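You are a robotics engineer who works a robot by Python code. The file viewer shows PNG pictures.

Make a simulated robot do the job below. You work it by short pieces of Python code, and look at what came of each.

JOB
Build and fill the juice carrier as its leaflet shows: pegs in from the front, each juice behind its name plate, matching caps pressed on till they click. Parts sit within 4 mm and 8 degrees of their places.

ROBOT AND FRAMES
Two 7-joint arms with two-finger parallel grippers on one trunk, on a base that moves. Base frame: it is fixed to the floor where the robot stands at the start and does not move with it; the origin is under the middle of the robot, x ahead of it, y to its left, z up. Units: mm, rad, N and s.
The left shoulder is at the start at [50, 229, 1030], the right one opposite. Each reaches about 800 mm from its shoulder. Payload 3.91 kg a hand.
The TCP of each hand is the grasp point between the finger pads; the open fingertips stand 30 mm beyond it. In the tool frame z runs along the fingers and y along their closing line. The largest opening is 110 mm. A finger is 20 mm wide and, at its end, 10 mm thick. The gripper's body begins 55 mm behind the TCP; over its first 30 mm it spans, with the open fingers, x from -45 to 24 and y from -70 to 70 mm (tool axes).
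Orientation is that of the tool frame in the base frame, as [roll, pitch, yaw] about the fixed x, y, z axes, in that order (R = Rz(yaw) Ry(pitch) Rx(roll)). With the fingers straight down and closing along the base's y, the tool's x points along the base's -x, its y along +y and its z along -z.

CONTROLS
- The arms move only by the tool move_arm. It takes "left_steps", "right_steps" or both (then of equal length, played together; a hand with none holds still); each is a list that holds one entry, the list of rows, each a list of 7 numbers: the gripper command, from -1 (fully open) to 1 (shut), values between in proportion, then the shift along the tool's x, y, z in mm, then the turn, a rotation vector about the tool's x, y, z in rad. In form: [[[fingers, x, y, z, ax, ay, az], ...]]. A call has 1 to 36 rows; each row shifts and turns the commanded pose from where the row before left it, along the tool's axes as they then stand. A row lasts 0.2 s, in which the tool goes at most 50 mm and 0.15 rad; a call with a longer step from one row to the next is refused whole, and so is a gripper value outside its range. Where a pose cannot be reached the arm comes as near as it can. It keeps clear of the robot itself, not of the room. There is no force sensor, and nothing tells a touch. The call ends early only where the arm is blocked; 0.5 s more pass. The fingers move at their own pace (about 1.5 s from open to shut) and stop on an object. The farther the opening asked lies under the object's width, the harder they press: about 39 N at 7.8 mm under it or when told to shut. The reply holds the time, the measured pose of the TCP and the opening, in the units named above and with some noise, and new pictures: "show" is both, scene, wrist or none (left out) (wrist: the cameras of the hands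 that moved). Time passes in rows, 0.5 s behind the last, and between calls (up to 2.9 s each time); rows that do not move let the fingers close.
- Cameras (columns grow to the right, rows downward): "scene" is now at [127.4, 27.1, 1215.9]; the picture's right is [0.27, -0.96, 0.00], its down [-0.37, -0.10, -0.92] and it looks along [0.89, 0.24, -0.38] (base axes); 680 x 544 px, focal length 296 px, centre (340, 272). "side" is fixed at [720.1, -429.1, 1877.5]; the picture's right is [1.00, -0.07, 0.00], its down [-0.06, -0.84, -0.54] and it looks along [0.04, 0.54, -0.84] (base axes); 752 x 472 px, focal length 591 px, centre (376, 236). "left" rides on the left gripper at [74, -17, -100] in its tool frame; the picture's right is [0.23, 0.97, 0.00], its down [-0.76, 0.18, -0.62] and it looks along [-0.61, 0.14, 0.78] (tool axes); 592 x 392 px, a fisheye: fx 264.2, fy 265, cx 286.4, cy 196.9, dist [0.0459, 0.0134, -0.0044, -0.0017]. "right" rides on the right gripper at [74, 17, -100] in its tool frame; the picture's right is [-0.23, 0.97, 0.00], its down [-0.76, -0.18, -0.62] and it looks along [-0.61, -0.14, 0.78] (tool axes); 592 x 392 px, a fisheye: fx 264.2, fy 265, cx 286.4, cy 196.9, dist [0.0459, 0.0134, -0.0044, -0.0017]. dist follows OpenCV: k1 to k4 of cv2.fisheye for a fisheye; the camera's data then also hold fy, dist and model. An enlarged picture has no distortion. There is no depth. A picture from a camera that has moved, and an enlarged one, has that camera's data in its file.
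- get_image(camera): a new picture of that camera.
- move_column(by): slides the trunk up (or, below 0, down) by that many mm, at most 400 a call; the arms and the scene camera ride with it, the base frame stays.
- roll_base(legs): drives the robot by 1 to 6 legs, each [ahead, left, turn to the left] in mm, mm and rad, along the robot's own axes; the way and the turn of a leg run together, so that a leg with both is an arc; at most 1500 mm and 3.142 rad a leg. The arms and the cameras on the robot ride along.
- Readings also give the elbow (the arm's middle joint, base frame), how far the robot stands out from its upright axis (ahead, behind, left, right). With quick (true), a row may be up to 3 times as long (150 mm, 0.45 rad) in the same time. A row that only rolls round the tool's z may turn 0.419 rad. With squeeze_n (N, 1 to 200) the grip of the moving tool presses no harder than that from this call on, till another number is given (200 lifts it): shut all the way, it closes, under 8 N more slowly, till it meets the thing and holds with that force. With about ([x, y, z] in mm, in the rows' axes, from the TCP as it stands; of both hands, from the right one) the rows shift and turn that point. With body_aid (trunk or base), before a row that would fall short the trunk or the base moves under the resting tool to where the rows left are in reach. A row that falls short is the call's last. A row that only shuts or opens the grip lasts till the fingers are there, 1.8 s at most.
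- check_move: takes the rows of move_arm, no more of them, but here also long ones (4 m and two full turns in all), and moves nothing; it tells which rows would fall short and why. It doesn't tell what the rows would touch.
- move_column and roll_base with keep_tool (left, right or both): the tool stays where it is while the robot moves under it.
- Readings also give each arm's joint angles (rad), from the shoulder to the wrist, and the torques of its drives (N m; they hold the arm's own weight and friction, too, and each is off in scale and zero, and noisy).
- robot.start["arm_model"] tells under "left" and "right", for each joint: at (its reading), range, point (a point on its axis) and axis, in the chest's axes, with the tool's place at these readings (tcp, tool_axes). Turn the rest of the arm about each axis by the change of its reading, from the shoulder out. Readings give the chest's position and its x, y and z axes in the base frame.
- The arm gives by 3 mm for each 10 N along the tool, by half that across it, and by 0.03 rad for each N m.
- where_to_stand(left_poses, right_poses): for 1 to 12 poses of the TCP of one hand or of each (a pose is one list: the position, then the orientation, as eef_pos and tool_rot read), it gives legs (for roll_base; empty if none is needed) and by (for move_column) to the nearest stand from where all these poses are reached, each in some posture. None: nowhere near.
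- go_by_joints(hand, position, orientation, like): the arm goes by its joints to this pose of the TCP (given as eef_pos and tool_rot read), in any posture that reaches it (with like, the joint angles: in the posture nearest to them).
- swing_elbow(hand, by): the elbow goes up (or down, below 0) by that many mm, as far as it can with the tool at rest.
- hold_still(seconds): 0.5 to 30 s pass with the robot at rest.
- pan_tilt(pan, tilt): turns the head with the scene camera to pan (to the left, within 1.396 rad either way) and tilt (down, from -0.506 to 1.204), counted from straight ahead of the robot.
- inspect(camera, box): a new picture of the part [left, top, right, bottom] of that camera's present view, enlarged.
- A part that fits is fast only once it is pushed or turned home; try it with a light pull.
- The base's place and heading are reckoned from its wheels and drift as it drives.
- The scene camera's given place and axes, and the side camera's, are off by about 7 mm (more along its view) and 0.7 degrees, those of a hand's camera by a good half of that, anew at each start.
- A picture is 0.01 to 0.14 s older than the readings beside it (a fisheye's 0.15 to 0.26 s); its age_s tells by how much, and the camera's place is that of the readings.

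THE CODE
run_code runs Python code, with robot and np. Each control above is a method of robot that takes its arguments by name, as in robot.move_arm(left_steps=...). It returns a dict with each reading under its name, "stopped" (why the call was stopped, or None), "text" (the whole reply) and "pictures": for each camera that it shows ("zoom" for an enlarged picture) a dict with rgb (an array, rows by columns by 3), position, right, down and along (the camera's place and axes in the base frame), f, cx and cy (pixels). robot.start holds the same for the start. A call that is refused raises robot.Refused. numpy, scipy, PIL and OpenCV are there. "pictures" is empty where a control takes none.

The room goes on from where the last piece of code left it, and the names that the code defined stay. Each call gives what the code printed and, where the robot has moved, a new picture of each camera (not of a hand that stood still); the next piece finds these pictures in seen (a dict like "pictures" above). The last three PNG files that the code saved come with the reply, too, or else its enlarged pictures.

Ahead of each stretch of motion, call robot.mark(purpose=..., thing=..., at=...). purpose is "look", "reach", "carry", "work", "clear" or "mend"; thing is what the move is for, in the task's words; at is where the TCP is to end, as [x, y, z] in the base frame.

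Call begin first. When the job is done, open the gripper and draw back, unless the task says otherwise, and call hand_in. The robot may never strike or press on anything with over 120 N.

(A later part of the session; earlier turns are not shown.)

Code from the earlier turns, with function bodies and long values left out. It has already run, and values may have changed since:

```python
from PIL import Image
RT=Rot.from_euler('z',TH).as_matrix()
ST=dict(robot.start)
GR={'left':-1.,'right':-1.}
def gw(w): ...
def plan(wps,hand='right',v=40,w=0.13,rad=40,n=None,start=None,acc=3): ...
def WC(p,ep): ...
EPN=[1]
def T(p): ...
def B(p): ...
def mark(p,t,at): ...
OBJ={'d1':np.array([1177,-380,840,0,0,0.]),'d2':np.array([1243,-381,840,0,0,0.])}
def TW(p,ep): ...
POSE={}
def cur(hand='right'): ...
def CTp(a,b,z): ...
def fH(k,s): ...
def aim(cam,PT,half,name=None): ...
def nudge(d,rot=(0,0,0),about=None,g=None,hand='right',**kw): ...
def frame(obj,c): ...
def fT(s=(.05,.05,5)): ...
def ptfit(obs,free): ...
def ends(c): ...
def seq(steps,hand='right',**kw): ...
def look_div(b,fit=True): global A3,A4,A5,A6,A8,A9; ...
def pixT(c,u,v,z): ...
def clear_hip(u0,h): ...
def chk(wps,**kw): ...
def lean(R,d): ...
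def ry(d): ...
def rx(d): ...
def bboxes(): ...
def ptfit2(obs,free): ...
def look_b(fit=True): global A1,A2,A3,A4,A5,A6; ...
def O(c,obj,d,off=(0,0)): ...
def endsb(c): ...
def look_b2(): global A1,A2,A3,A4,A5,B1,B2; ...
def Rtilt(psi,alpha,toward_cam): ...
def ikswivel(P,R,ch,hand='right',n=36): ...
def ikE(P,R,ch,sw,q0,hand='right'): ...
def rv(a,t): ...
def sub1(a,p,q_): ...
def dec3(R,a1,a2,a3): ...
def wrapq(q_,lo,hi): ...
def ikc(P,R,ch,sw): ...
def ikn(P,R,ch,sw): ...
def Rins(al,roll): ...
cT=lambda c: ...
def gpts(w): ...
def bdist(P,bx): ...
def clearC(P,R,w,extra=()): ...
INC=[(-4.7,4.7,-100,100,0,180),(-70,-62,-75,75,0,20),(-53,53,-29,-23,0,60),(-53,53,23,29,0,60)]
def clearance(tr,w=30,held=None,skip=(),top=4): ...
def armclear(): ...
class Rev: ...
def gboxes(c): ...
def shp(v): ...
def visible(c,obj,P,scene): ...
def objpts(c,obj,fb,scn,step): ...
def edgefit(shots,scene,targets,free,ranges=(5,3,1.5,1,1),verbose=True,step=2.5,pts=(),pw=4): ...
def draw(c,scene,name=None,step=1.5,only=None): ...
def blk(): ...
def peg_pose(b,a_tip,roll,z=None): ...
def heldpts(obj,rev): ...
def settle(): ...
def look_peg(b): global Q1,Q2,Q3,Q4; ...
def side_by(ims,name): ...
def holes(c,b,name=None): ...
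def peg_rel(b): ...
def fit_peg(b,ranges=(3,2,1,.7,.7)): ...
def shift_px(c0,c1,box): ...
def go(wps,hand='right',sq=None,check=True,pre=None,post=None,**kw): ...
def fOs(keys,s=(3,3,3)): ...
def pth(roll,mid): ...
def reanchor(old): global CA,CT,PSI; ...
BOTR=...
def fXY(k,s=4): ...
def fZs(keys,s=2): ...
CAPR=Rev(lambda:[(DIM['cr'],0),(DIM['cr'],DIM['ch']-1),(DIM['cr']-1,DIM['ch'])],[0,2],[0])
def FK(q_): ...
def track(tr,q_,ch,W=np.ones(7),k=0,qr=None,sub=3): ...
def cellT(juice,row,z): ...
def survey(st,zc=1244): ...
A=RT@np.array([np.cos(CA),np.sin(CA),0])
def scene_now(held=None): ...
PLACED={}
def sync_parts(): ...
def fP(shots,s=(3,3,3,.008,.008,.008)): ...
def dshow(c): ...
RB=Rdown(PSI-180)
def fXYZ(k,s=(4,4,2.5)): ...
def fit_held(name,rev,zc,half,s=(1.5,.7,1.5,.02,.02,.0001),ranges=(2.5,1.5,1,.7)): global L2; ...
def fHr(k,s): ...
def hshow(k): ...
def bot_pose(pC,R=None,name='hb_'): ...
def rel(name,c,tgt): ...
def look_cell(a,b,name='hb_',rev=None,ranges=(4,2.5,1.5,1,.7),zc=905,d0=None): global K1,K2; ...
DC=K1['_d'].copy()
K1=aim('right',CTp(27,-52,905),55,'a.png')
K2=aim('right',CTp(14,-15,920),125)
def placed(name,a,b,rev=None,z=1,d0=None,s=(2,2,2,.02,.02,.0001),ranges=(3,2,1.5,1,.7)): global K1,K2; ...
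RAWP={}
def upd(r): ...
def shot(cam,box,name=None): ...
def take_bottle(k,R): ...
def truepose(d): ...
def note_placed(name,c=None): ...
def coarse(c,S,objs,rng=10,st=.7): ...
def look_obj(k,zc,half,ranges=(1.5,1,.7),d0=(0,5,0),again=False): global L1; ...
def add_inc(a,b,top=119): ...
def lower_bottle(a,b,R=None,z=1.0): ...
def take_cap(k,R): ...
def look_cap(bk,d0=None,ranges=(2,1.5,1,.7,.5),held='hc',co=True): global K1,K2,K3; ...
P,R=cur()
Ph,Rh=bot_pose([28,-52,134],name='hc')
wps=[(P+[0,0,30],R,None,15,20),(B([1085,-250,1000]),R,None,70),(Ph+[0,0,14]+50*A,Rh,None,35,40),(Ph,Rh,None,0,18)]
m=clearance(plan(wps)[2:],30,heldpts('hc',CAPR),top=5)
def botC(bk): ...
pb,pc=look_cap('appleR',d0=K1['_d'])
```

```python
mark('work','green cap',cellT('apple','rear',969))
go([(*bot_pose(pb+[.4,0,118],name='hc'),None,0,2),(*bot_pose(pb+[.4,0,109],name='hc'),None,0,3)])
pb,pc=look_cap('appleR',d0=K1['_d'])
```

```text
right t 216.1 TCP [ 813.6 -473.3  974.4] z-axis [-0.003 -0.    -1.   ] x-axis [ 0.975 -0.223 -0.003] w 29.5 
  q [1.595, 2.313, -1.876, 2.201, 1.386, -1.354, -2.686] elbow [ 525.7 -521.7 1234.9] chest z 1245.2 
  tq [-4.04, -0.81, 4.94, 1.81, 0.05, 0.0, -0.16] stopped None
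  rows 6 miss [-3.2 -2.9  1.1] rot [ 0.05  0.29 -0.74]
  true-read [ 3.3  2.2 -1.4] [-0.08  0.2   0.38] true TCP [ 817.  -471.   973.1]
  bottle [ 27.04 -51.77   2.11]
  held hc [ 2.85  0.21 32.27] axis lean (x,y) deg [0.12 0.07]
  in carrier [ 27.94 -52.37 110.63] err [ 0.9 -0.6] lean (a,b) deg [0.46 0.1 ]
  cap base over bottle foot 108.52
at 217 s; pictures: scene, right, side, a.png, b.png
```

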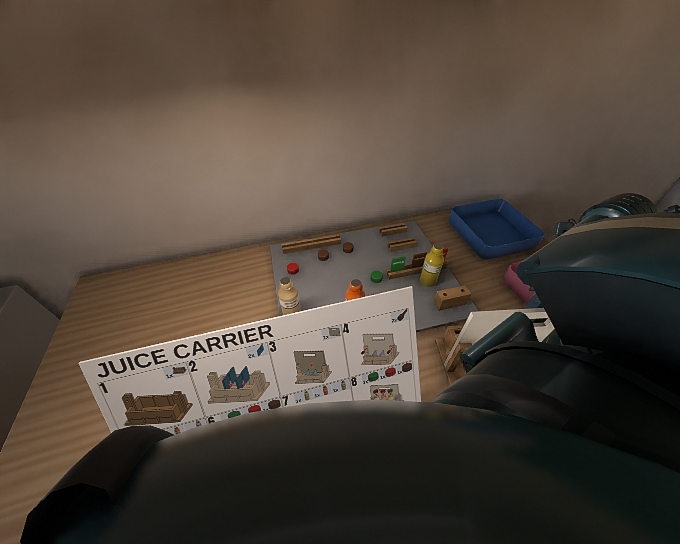

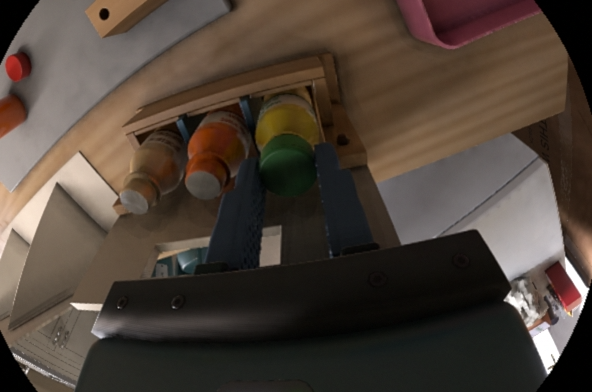

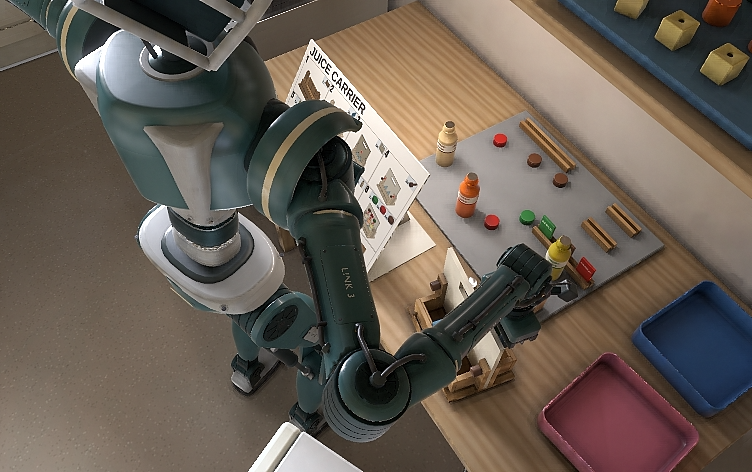

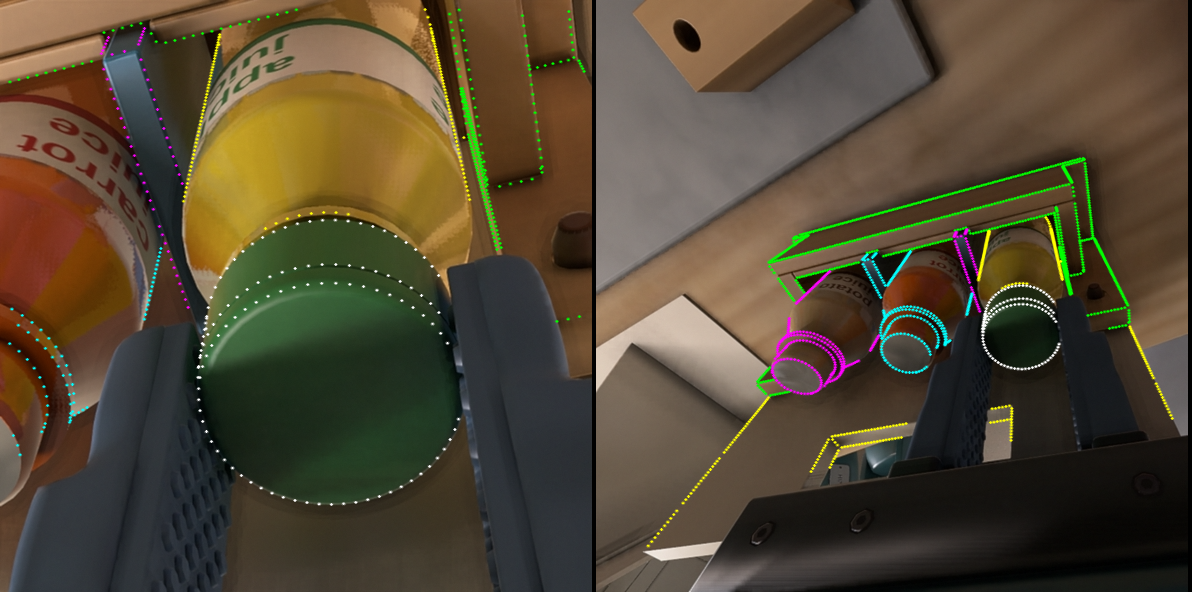

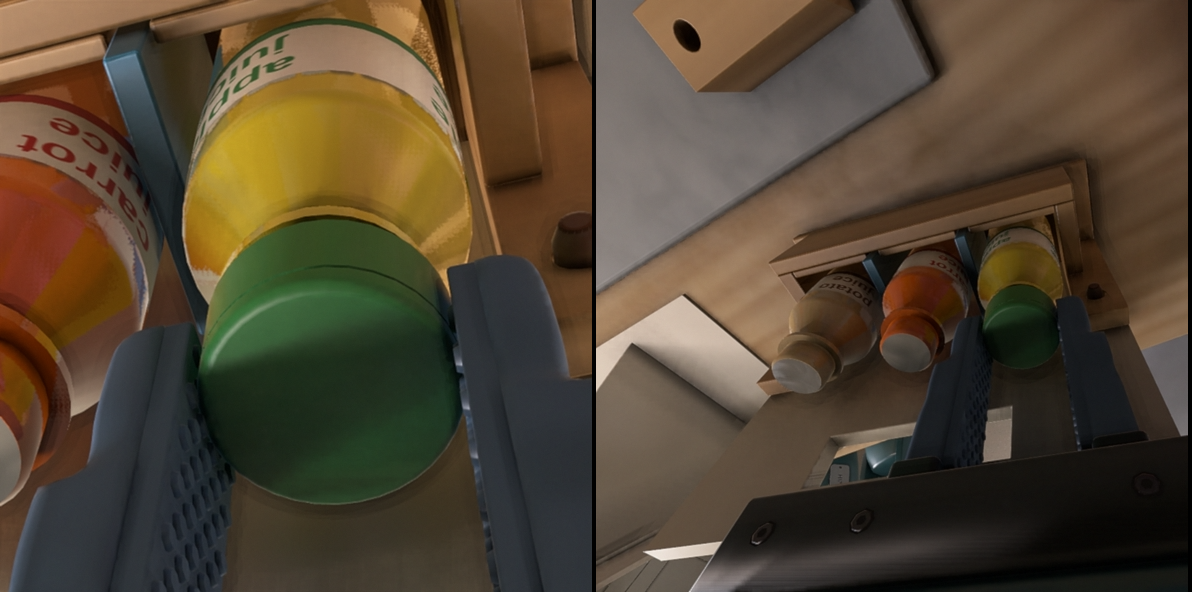

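```python
def Fz():
    """upward force on the tool from the joint torques, against a baseline"""
    q_=np.array(ST['right_joint angles']);p,r,pts,ax=FK(q_);Jz=np.cross(ax,p-pts)[:,2]/1000;return np.array(ST['right_joint torques']),Jz
t0,Jz=Fz();z0=T(RAWP['right'][0])[2];print(np.round(Jz,3),z0)
box0=K1['box'];IM=[K1['rgb']];dz=0
for i in range(5):
    r=upd(robot.move_arm(right_steps=[[[1.,0,0,2.2,0,0,0]]]));dz+=2.2;t,_=Fz();c=shot('right',box0);IM.append(c['rgb'])
    print('cmd',round(dz,1),'moved',round(z0-T(c['tcp'][0])[2],1),'F',round(float(-(t-t0)@Jz/(Jz@Jz)),1),'w',ST['right_gripper_width'],np.round(t-t0,1),r['stopped'])
Image.fromarray(np.concatenate([np.concatenate([i[130:530,130:530] for i in IM[j:j+3]],1) for j in (0,3)],0)).save('c.png')
pb,pc=look_cap('appleR',d0=K1['_d'],co=False)
```

```text
[ 0.093 -0.007  0.262  0.05   0.    -0.001 -0.   ] 974.5
cmd 2.2 moved 2.2 F 0.9 w 29.5 [-0.5 -0.7 -0.1 -0.1 -0.   0.1 -0. ] None
cmd 4.4 moved 3.5 F 2.4 w 29.5 [-0.7 -0.8 -0.4 -0.5 -0.1  0.1  0. ] None
cmd 6.6 moved 4.8 F 9.6 w 29.5 [-1.6  0.7 -2.3 -0.3 -0.1 -0.2  0. ] None
cmd 8.8 moved 4.8 F 15.4 w 29.5 [-1.9  0.7 -3.9 -0.6 -0.1 -0.1  0. ] None
cmd 11.0 moved 4.8 F 18.8 w 29.5 [-2.2 -0.6 -4.7 -1.3 -0.1  0.2  0.1] None
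  true-read [ 3.2  1.5 -0.7] [-0.15  0.1   0.49] true TCP [ 816.8 -470.6  968.9]
  bottle [ 27.72 -51.94   2.21]
  held hc [ 2.81  0.19 32.22] axis lean (x,y) deg [0.12 0.1 ]
  in carrier [ 27.74 -51.98 106.51] err [ 0.02 -0.04] lean (a,b) deg [0.23 0.02]
  cap base over bottle foot 104.3
at 220 s; pictures: scene, right, side, c.png, a.png, b.png
```

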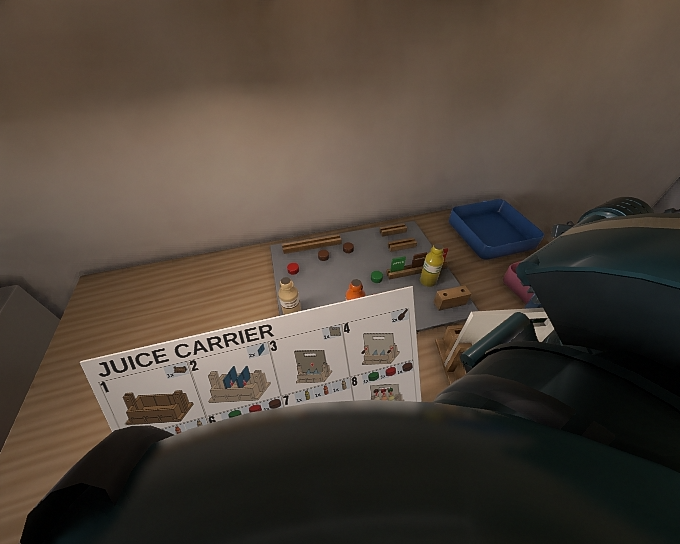

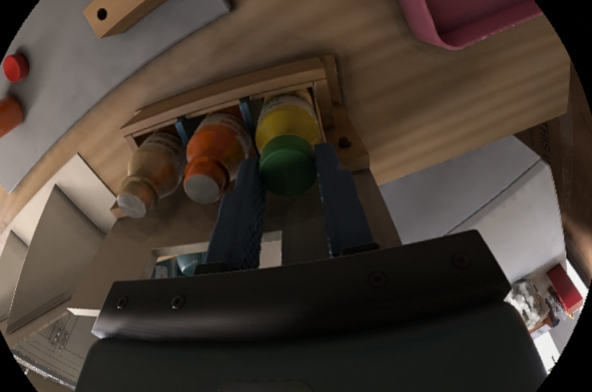

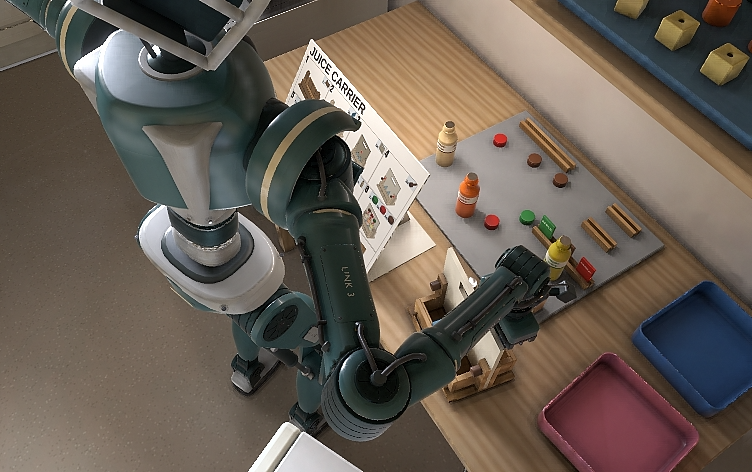

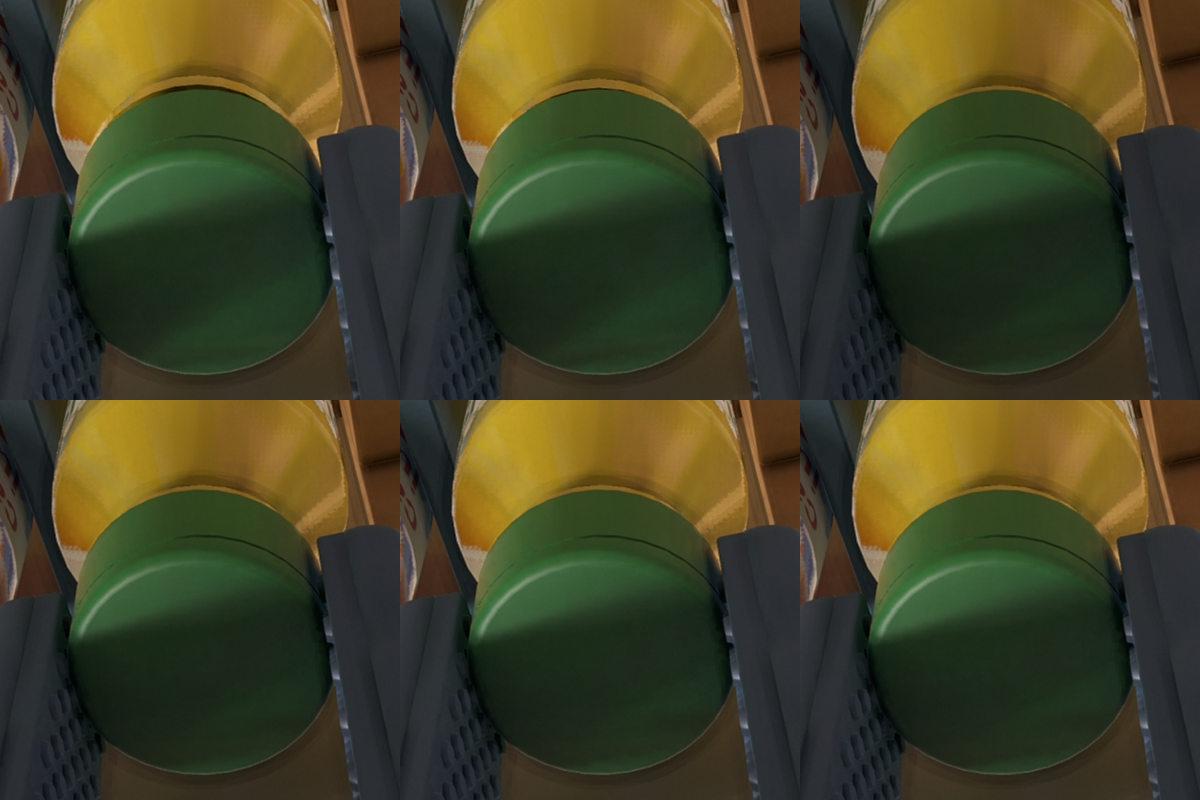

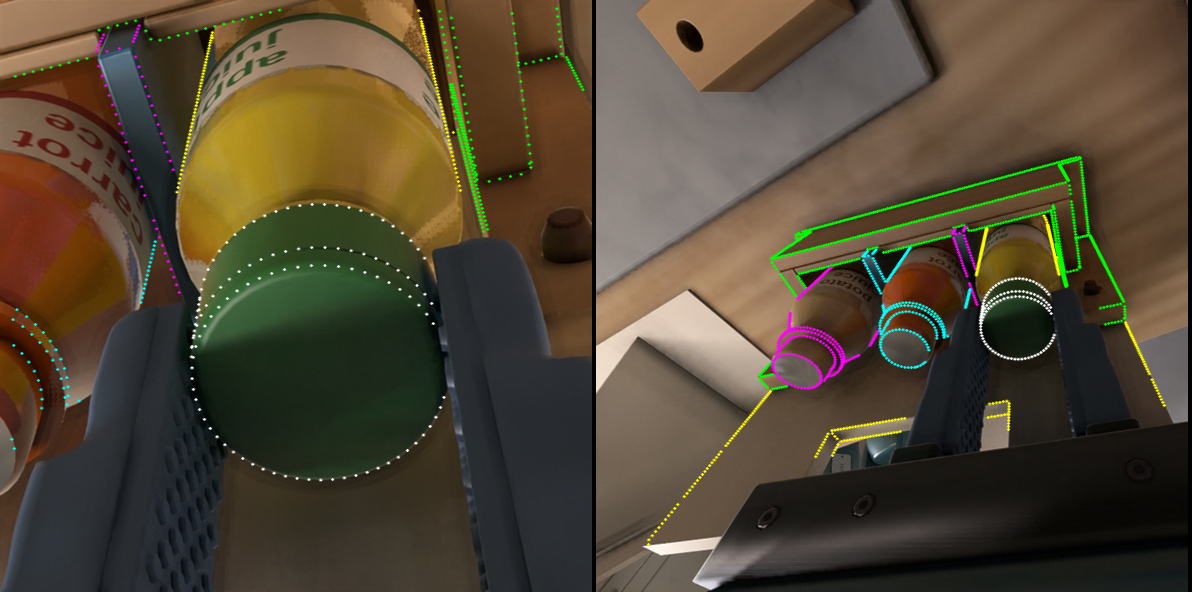

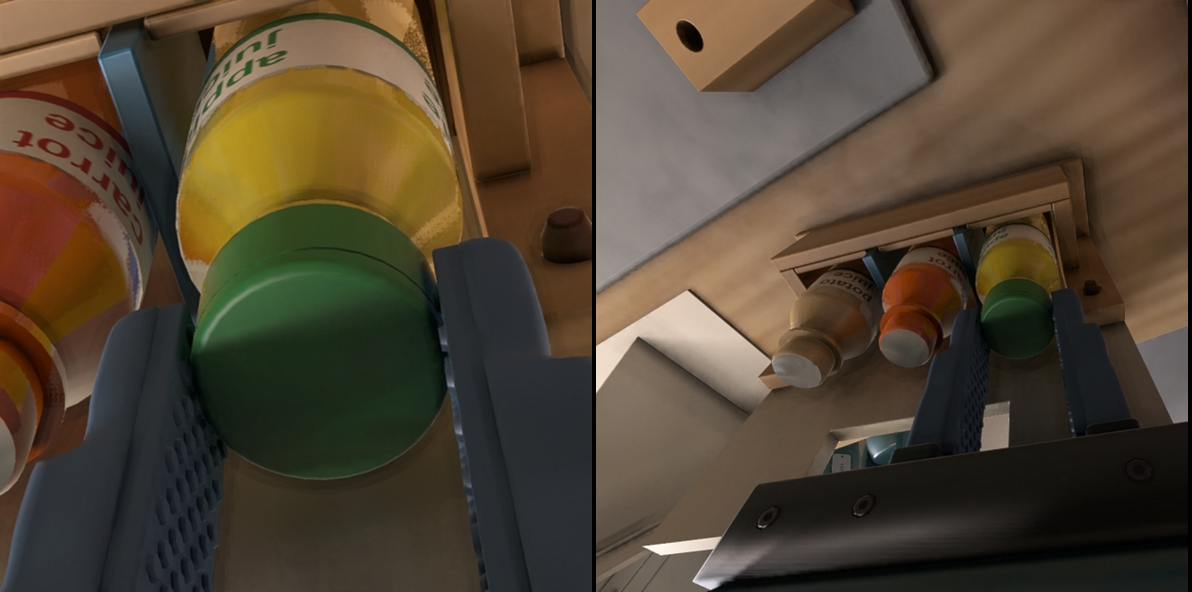

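```python
KP=K1;KP3=K3
def rise(d,n=None,g=1.):
    n=n or max(1,int(np.ceil(abs(d)/3)));return upd(robot.move_arm(right_steps=[[[g,0,0,-d/n,0,0,0]]*n]))
rise(6.2+6);settle();t,_=Fz();c=shot('right',KP['box']);c3=shot('right',KP3['box'])
print('z',T(c['tcp'][0])[2]-z0,'F',round(float(-(t-t0)@Jz/(Jz@Jz)),1))
side_by([KP['rgb'],c['rgb']],'a.png');side_by([KP3['rgb'],c3['rgb']],'b.png')
```

```text
z -0.20000000000004547 F -1.5
at 222 s; pictures: scene, right, side, a.png, b.png
```

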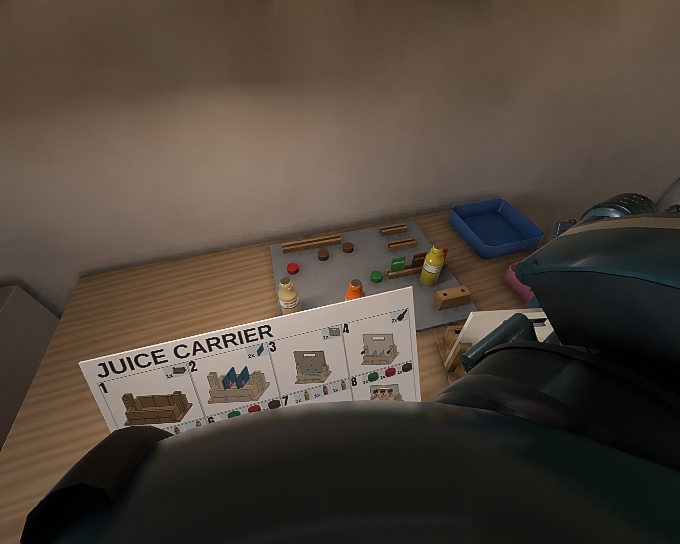

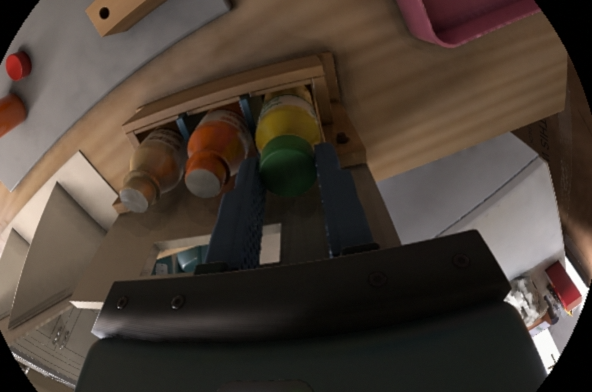

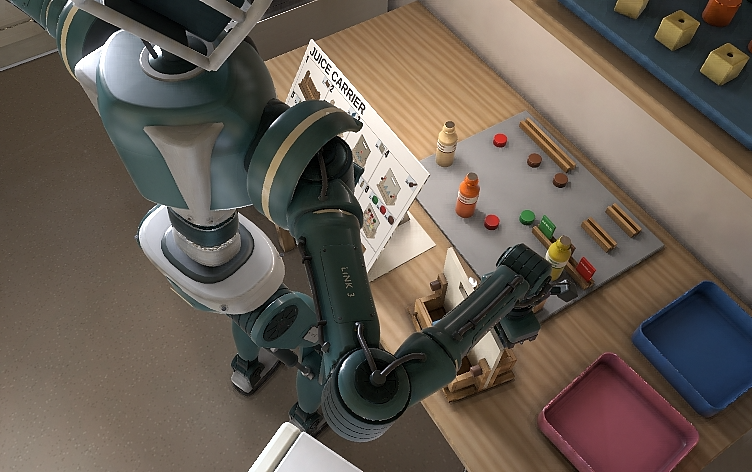

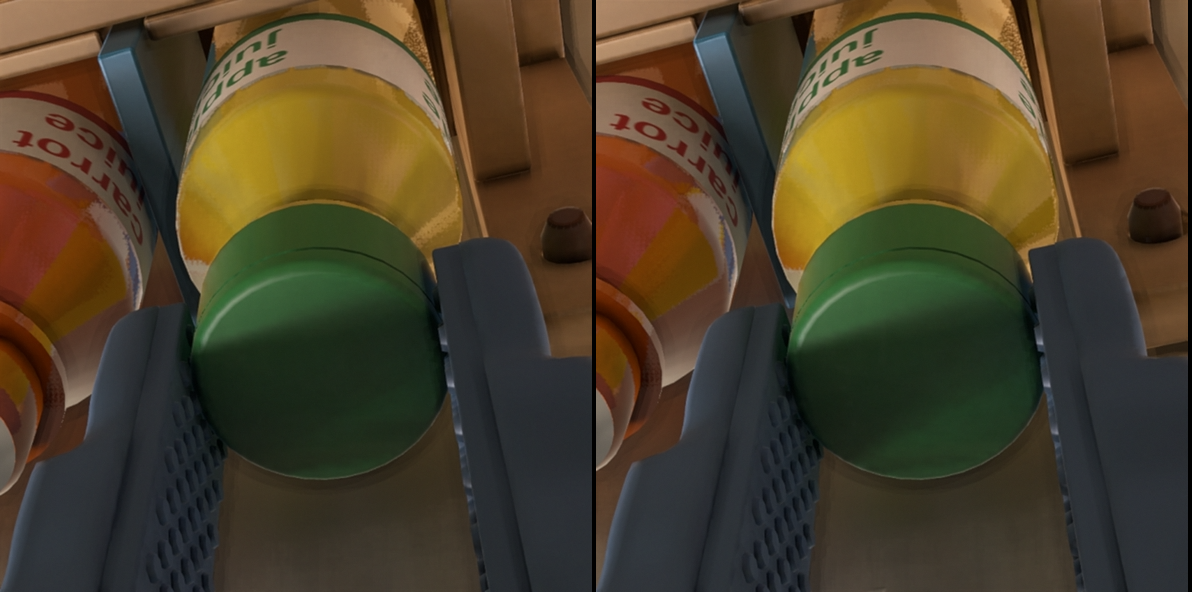

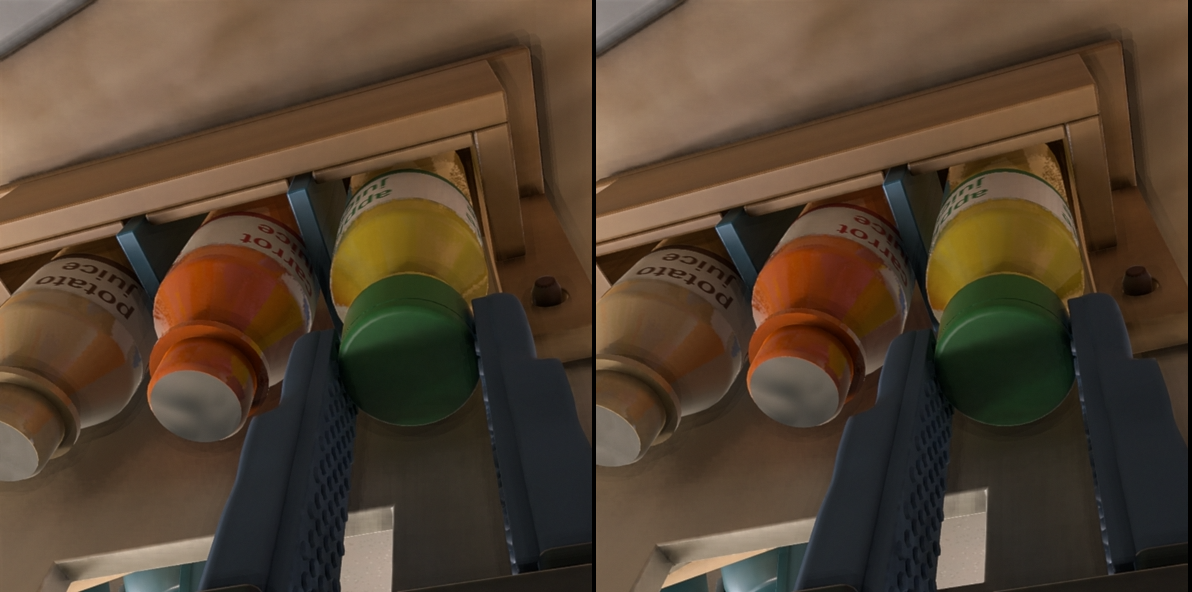

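```python
def note_cap(bk):
    OBJ[bk+'c']=OBJ[bk]+[0,0,104.5,0,0,0];PLACED[bk+'c']=CAPR;a,b,_=botC(bk);INC.append((a-15.5,a+15.5,b-15.5,b+15.5,100,122.5))
def setdown(d=5.8):
    """lower the tested bottle and open"""
    upd(robot.move_arm(right_steps=[[[1.,0,0,d/2,0,0,0]]*2+[[gw(38),0,0,0,0,0,0]]]));GR['right']=gw(38)
def to_cap(k,what,R=RB,via=(1080,-240,990),off=(0,0,0)):
    P,R0=cur();Pg=B(OBJ[k][:3]+[0,0,8]+np.array(off))-R@np.array([0,0,50.])
    wps=[(P+[0,0,20],R0,None,5,14),(P+[0,0,42]+25*A,R0,gw(42),25),(B(via),R,gw(48),70),(Pg+[0,0,35]-RT@[6,8,0],R,None,20,35),(Pg,R,None,0,25)]
    m=clearance(plan(wps)[2:],48,top=3);mark('reach',what,T(Pg)-[0,0,25])
    if m>5 and go(wps): armclear();look_obj(k,10,32,d0=(-2.6,8.7,1));return True
note_cap('appleR');mark('clear','green cap',cellT('apple','rear',1000));setdown();cur();truepose((3,2,-.7))
to_cap('red1','red cap',via=(1090,-200,1000),off=(-1,-2,0))
```

```text
clear 18 [(('tip-', 'carrier'), 22, 0), (('tip+', 'carrier'), 22, 0), (('fing+', 'carrier'), 25, 0)]
right t 226.9 TCP [1174.   -63.4  894.1] z-axis [ 0.002  0.009 -1.   ] x-axis [ 0.977 -0.212  0.   ] w 47.2 
  q [1.351, 0.372, -1.749, 0.735, 1.628, -1.241, -2.241] elbow [ 939.4 -228.5 1179.7] chest z 1247.5 
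  tq [14.24, 0.47, 3.58, 0.91, -0.08, 0.03, -0.08] stopped None
  rows 20 miss [-1.4 -0.3  3.6] rot [ 0.51 -0.12 -0.05]
  forearm [('leaflet5', 77), ('leaflet4', 112)]  upper [('leaflet5', 50), ('leaflet4', 93)]
   [('right', 'red1', 218, 0.09)]
  true-read [-4.  10.   0.5] [ 0. -0.  0.] true TCP [1169.8  -53.6  894.5]
red1 in tool [ 8.   6.5 61.9]
at 227 s; pictures: scene, right, side, a.png
```

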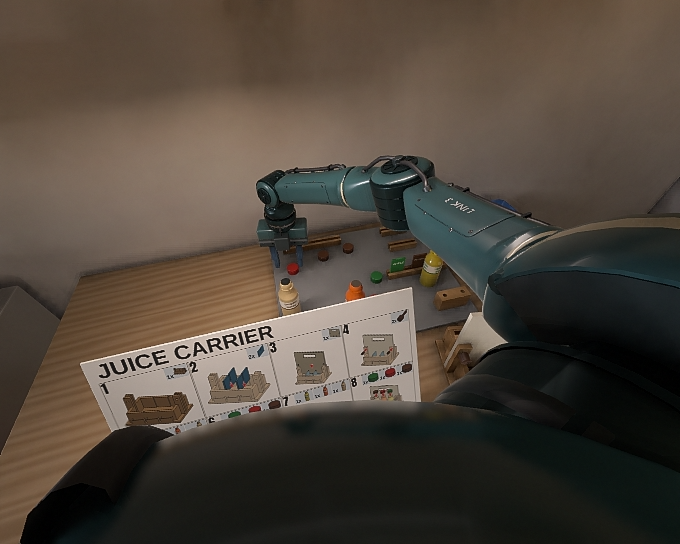

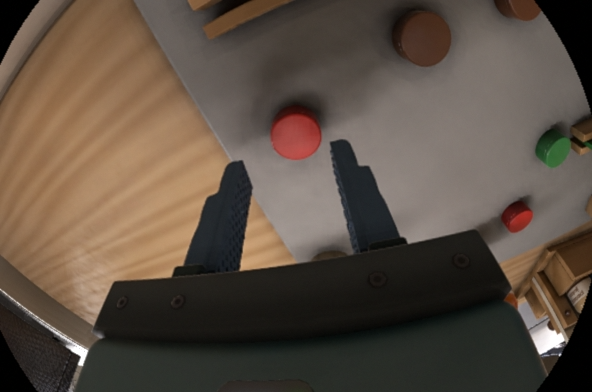

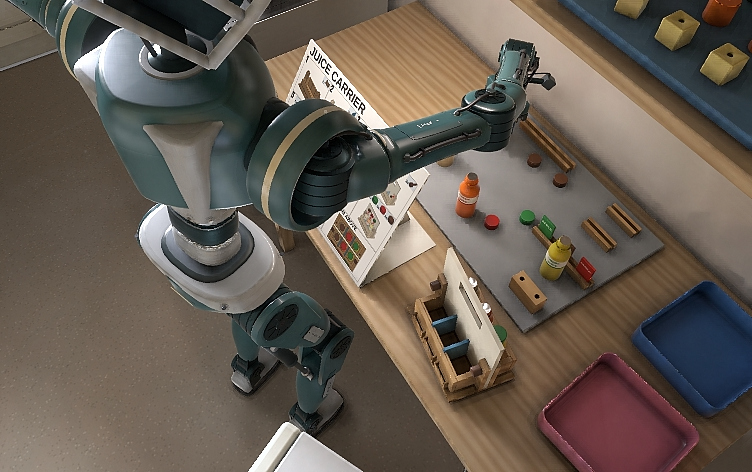

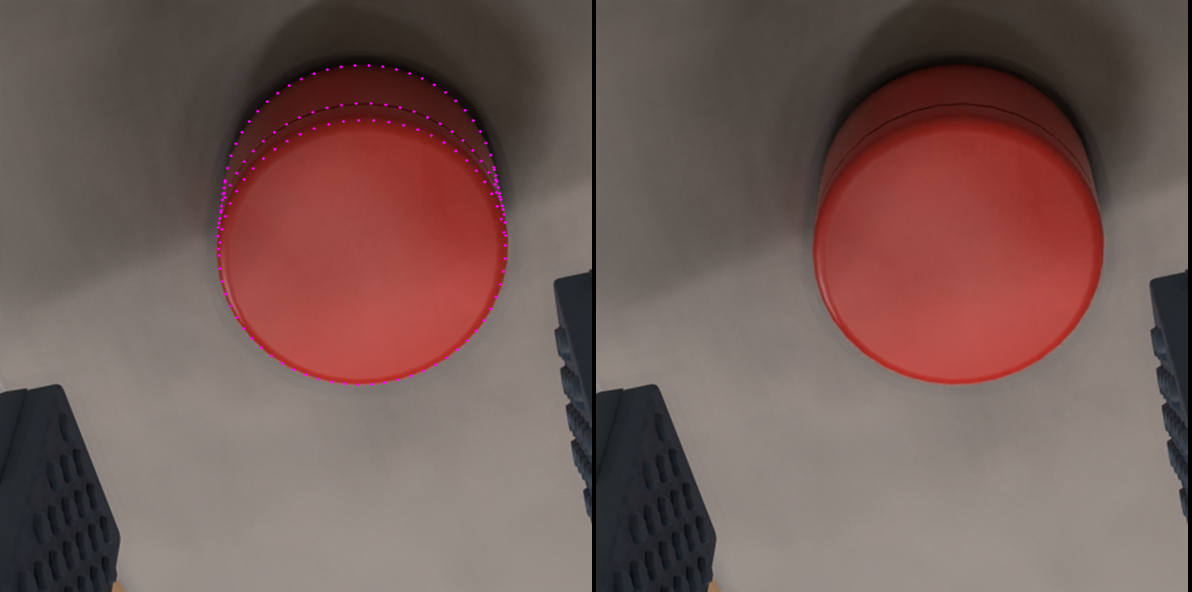

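```python
def cap_to(bk,what,via,R=RB,d=None,side=1):
    cur();POSE['right']=(RAWP['right'][0]+(L1['_d'][:3] if d is None else RT@np.array(d,float)),RAWP['right'][1]);P,R0=cur();Ph,Rh=bot_pose(botC(bk)+[1.5*side,0,131],R,name='hc')
    wps=[(P+[0,0,30],R0,None,15,20),(B(via),R0,None,70),(Ph+[0,0,16]+50*A,Rh,None,35,40),(Ph,Rh,None,0,18)]
    m=clearance(plan(wps)[2:],30,heldpts('hc',CAPR),top=4);mark('carry',what,T(Ph)-[0,0,26])
    if m>4 and go(wps): armclear();return look_cap(bk,d0=DC*[1,1,0,.5,.5,1])
if take_cap('red1',RB): armclear();r=cap_to('carrotR','red cap',(1110,-170,1010),d=(0,6,0))
```

```text
right t 229.5 TCP [1178.   -72.1  865.8] z-axis [-0.002  0.    -1.   ] x-axis [ 0.977 -0.212 -0.002] w 29.7 
  q [1.288, 0.316, -1.731, 0.588, 1.625, -1.211, -2.328] elbow [ 935.4 -214.8 1162.4] chest z 1247.5 
  tq [14.51, 0.26, 2.94, 0.41, 0.02, -0.13, -0.13] stopped None
  rows 7 miss [  1.6 -11.    0.8] rot [ 0.02  0.1  -0.1 ]
   [('right', 'hc', 180, 0.08)]
  held hc [ 0.78  0.2  32.89] axis lean (x,y) deg [0.11 0.01]
  forearm [('leaflet5', 61), ('leaflet4', 94)]  upper [('leaflet5', 35), ('leaflet4', 77)]
  clear 17 [(('held', 'carrier'), 10, 16), (('fing+', 'carrier'), 13, 16), (('fing-', 'carrier'), 13, 16), (('tip+', 'carrier'), 14, 16)]
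right t 234.1 TCP [ 832.2 -427.4  996.7] z-axis [ 0.001 -0.008 -1.   ] x-axis [ 0.979 -0.203  0.003] w 29.6 
  q [1.634, 2.22, -1.843, 2.309, 1.384, -1.435, -2.513] elbow [ 555.6 -528.6 1229.8] chest z 1249.4 
  tq [-3.37, -0.91, 4.84, 2.34, 0.03, -0.09, -0.12] stopped None
  rows 19 miss [ 1.2 -5.1  0.4] rot [-0.46  0.03  0.46]
  forearm [('board', 130), ('shelf', 183)]  upper [('leaflet5', 190), ('leaflet4', 205)]
  true-read [ 3.3  3.2 -0.8] [-0.13  0.05  0.46] true TCP [ 835.7 -424.3  996. ]
  bottle [27.79 -1.07  2.34]
  held hc [ 1.06  0.32 32.92] axis lean (x,y) deg [0.07 0.06]
  in carrier [ 34.86  -3.13 132.88] err [ 7.07 -2.06] lean (a,b) deg [-0.02  0.52]
  cap base over bottle foot 130.54
at 235 s; pictures: scene, right, side, a.png, b.png
```

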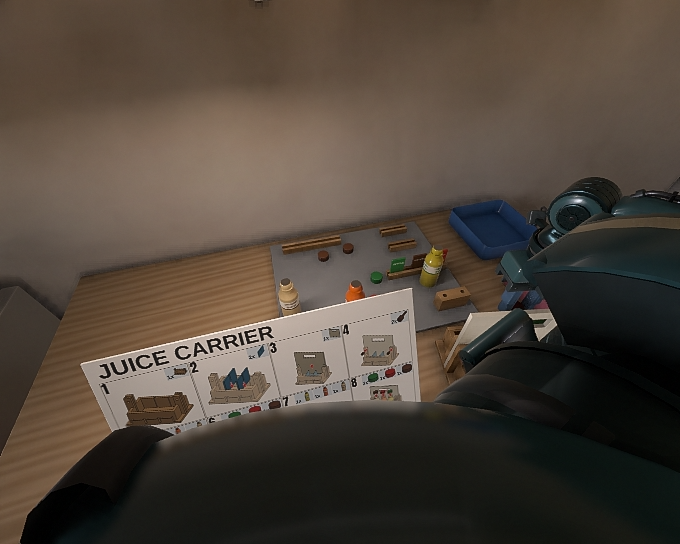

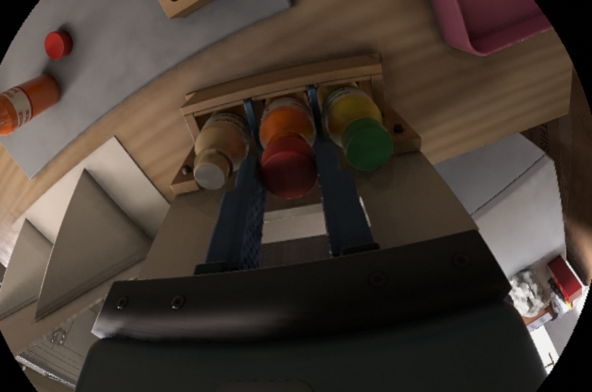

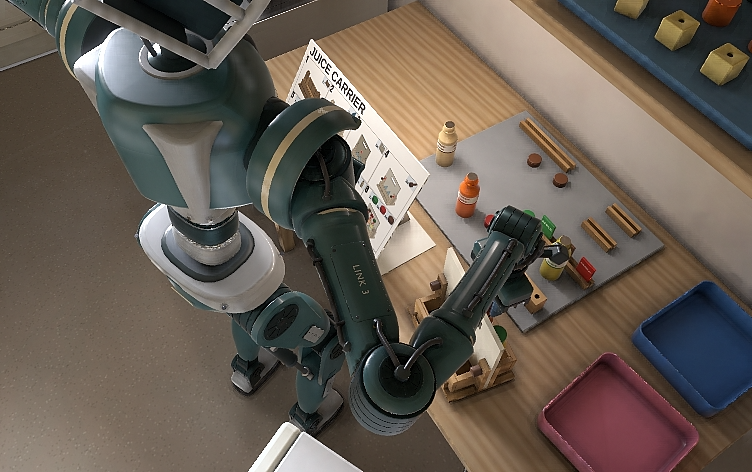

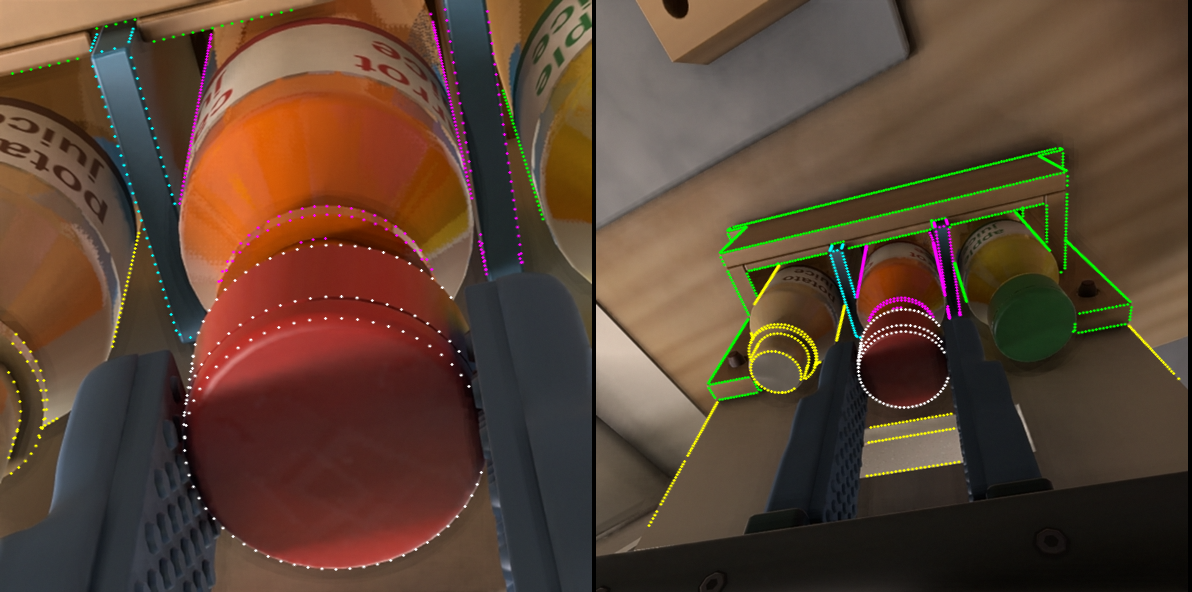

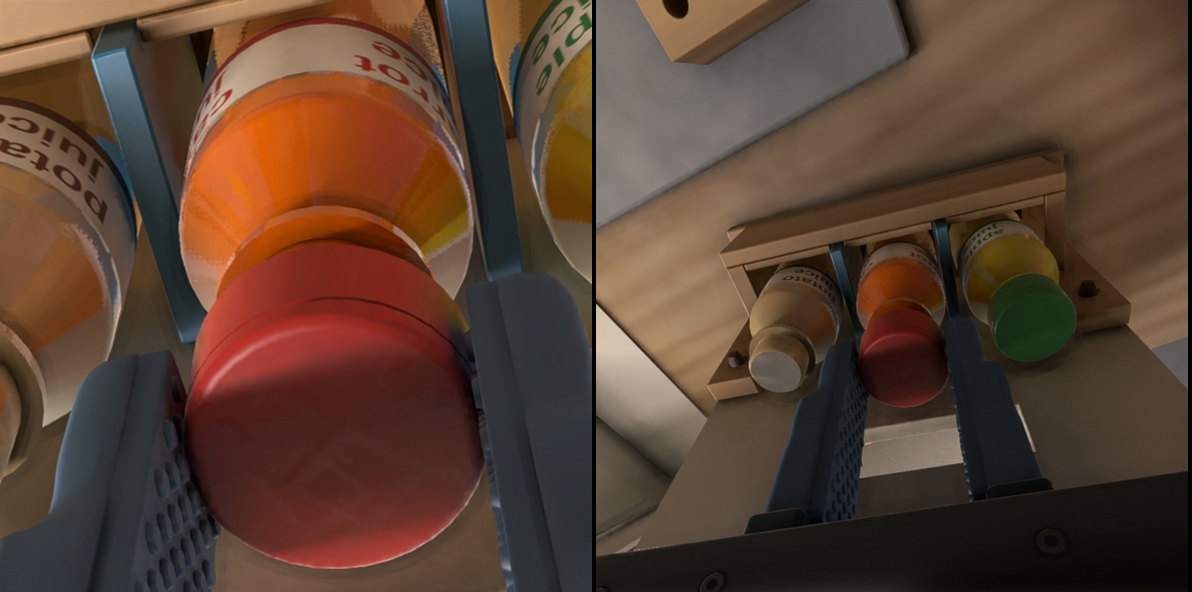

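```python
def force(t0):
    t,Jz=Fz();return round(float(-(t-t0)@Jz/(Jz@Jz)),1)
def seat_cap(bk,what,pb,pc,R=None):
    global KP,KP3,KPc
    e=np.r_[pc[:2]-pb[:2],0];e*=min(1,.9/max(np.linalg.norm(e),1e-6))
    go([(*bot_pose(pb+e+[0,0,123],R,name='hc'),None,2,6),(*bot_pose(pb+e+[0,0,120.3],R,name='hc'),None,0,4)]);pb,pc=look_cap(bk,d0=K1['_d'])
    e=np.r_[pc[:2]-pb[:2],0]
    if np.linalg.norm(e)>1.5:
        go([(*bot_pose(pb+.25*e+[0,0,119.3],R,name='hc'),None,0,2)]);pb,pc=look_cap(bk,d0=K1['_d']);e=np.r_[pc[:2]-pb[:2],0]
        if np.linalg.norm(e)>1.5: print('NOT CENTRED');return
    t0=Fz()[0];mark('work',what,T(bot_pose(pb+[0,0,104.5],R,name='hc')[0]))
    go([(*bot_pose(pb+.4*e+[0,0,118.3],R,name='hc'),None,0,2),(*bot_pose(pb+.4*e+[0,0,110],R,name='hc'),None,0,3.5)]);F=force(t0);print('F at 110:',F)
    if F>9: print('RESISTS');look_cap(bk,d0=K1['_d']);return
    t0=Fz()[0];P,R0=cur();go([(P-[0,0,12.3],R0,None,0,2.6)]);print('moved',round(P[2]-cur()[0][2],1),'F',force(t0))
    pb,pc=look_cap(bk,d0=K1['_d'],co=False);KP,KP3=K1,K3;return t0
def pull(t0,d=12.6):
    z=T(RAWP['right'][0])[2];P,R0=cur();go([(P+[0,0,d],R0,None,0,4)]);settle();c=shot('right',KP['box']);c3=shot('right',KP3['box'])
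    print('rose',round(T(c['tcp'][0])[2]-z,1),'F',force(t0));side_by([KP['rgb'],c['rgb'],c3['rgb']],'c.png')
t0=seat_cap('carrotR','red cap',*r)
if t0 is not None: pull(t0)
```

```text
right t 235.7 TCP [ 828.6 -424.7  985.8] z-axis [ 0.003  0.001 -1.   ] x-axis [ 0.976 -0.216  0.002] w 29.6 
  q [1.623, 2.231, -1.881, 2.313, 1.363, -1.393, -2.501] elbow [ 550.8 -529.9 1233.9] chest z 1249.4 
  tq [-3.77, -0.68, 4.47, 2.44, -0.02, 0.01, -0.1] stopped None
  rows 4 miss [-1.4 -3.2 -0. ] rot [ 0.12 -0.09 -0.33]
  true-read [ 1.8  2.  -0.5] [-0.16  0.07  0.41] true TCP [ 830.4 -422.7  985.4]
  bottle [27.74 -1.06  2.4 ]
  held hc [ 1.16  0.37 32.84] axis lean (x,y) deg [0.04 0.1 ]
  in carrier [ 29.39  -2.41 122.31] err [ 1.65 -1.35] lean (a,b) deg [-0.09 -0.02]
  cap base over bottle foot 119.92
right t 237.1 TCP [ 826.5 -425.1  985.7] z-axis [ 0.005  0.002 -1.   ] x-axis [ 0.974 -0.225  0.005] w 29.6 
  q [1.621, 2.234, -1.883, 2.32, 1.358, -1.389, -2.491] elbow [ 550.7 -527.7 1229.2] chest z 1249.4 
  tq [-3.87, -0.28, 4.95, 2.27, 0.11, -0.19, -0.15] stopped None
  rows 2 miss [-3.  -3.7  1. ] rot [ 0.2  -0.28 -0.85]
  true-read [ 2.4  3.5 -1. ] [-0.18  0.16  0.45] true TCP [ 828.7 -421.8  984.8]
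  bottle [27.71 -1.07  2.4 ]
  held hc [ 1.2   0.39 32.74] axis lean (x,y) deg [0.   0.15]
  in carrier [ 27.61  -1.97 121.82] err [-0.1  -0.89] lean (a,b) deg [-0.13 -0.08]
  cap base over bottle foot 119.42
right t 238.9 TCP [ 826.3 -423.9  976. ] z-axis [ 0.006  0.    -1.   ] x-axis [ 0.976 -0.217  0.006] w 29.6 
  q [1.613, 2.225, -1.913, 2.314, 1.339, -1.36, -2.489] elbow [ 551.5 -529.8 1234.1] chest z 1249.4 
  tq [-3.59, -1.25, 4.65, 2.16, 0.0, -0.07, -0.1] stopped None
  rows 6 miss [-2.7 -2.7  0.7] rot [ 0.16 -0.35 -0.34]
F at 110: 0.1
right t 240.6 TCP [ 828.6 -424.7  970.6] z-axis [ 0.007 -0.003 -1.   ] x-axis [ 0.976 -0.218  0.007] w 29.6 
  q [1.623, 2.215, -1.939, 2.3, 1.321, -1.347, -2.487] elbow [ 551.9 -532.  1230.8] chest z 1246.9 
  tq [-5.31, -1.56, 0.1, 1.55, -0.01, 0.63, -0.1] stopped None
  rows 7 miss [ 2.3 -0.7  6.9] rot [-0.19 -0.07 -0.11]
moved 5.4 F 17.1
  true-read [ 1.4  3.8 -0.4] [-0.17  0.27  0.51] true TCP [ 830.  -420.9  970.3]
  bottle [27.82 -1.14  2.44]
  held hc [ 1.1   0.39 32.69] axis lean (x,y) deg [-0.02  0.18]
  in carrier [ 28.6   -0.9  107.38] err [0.78 0.24] lean (a,b) deg [-0.25  0.17]
  cap base over bottle foot 104.94
right t 242.5 TCP [ 828.9 -425.5  975.7] z-axis [ 0.006  0.003 -1.   ] x-axis [ 0.976 -0.219  0.005] w 29.6 
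  q [1.616, 2.224, -1.911, 2.309, 1.34, -1.361, -2.492] elbow [ 552.3 -528.3 1231.8] chest z 1246.9 
  tq [-3.5, -0.97, 5.02, 2.24, 0.06, -0.14, -0.15] stopped None
  rows 6 miss [-1.  -4.7 -7.2] rot [ 0.55 -0.17 -0.54]
rose 4.8 F -2.0
at 243 s; pictures: scene, right, side, a.png, b.png, c.png
```

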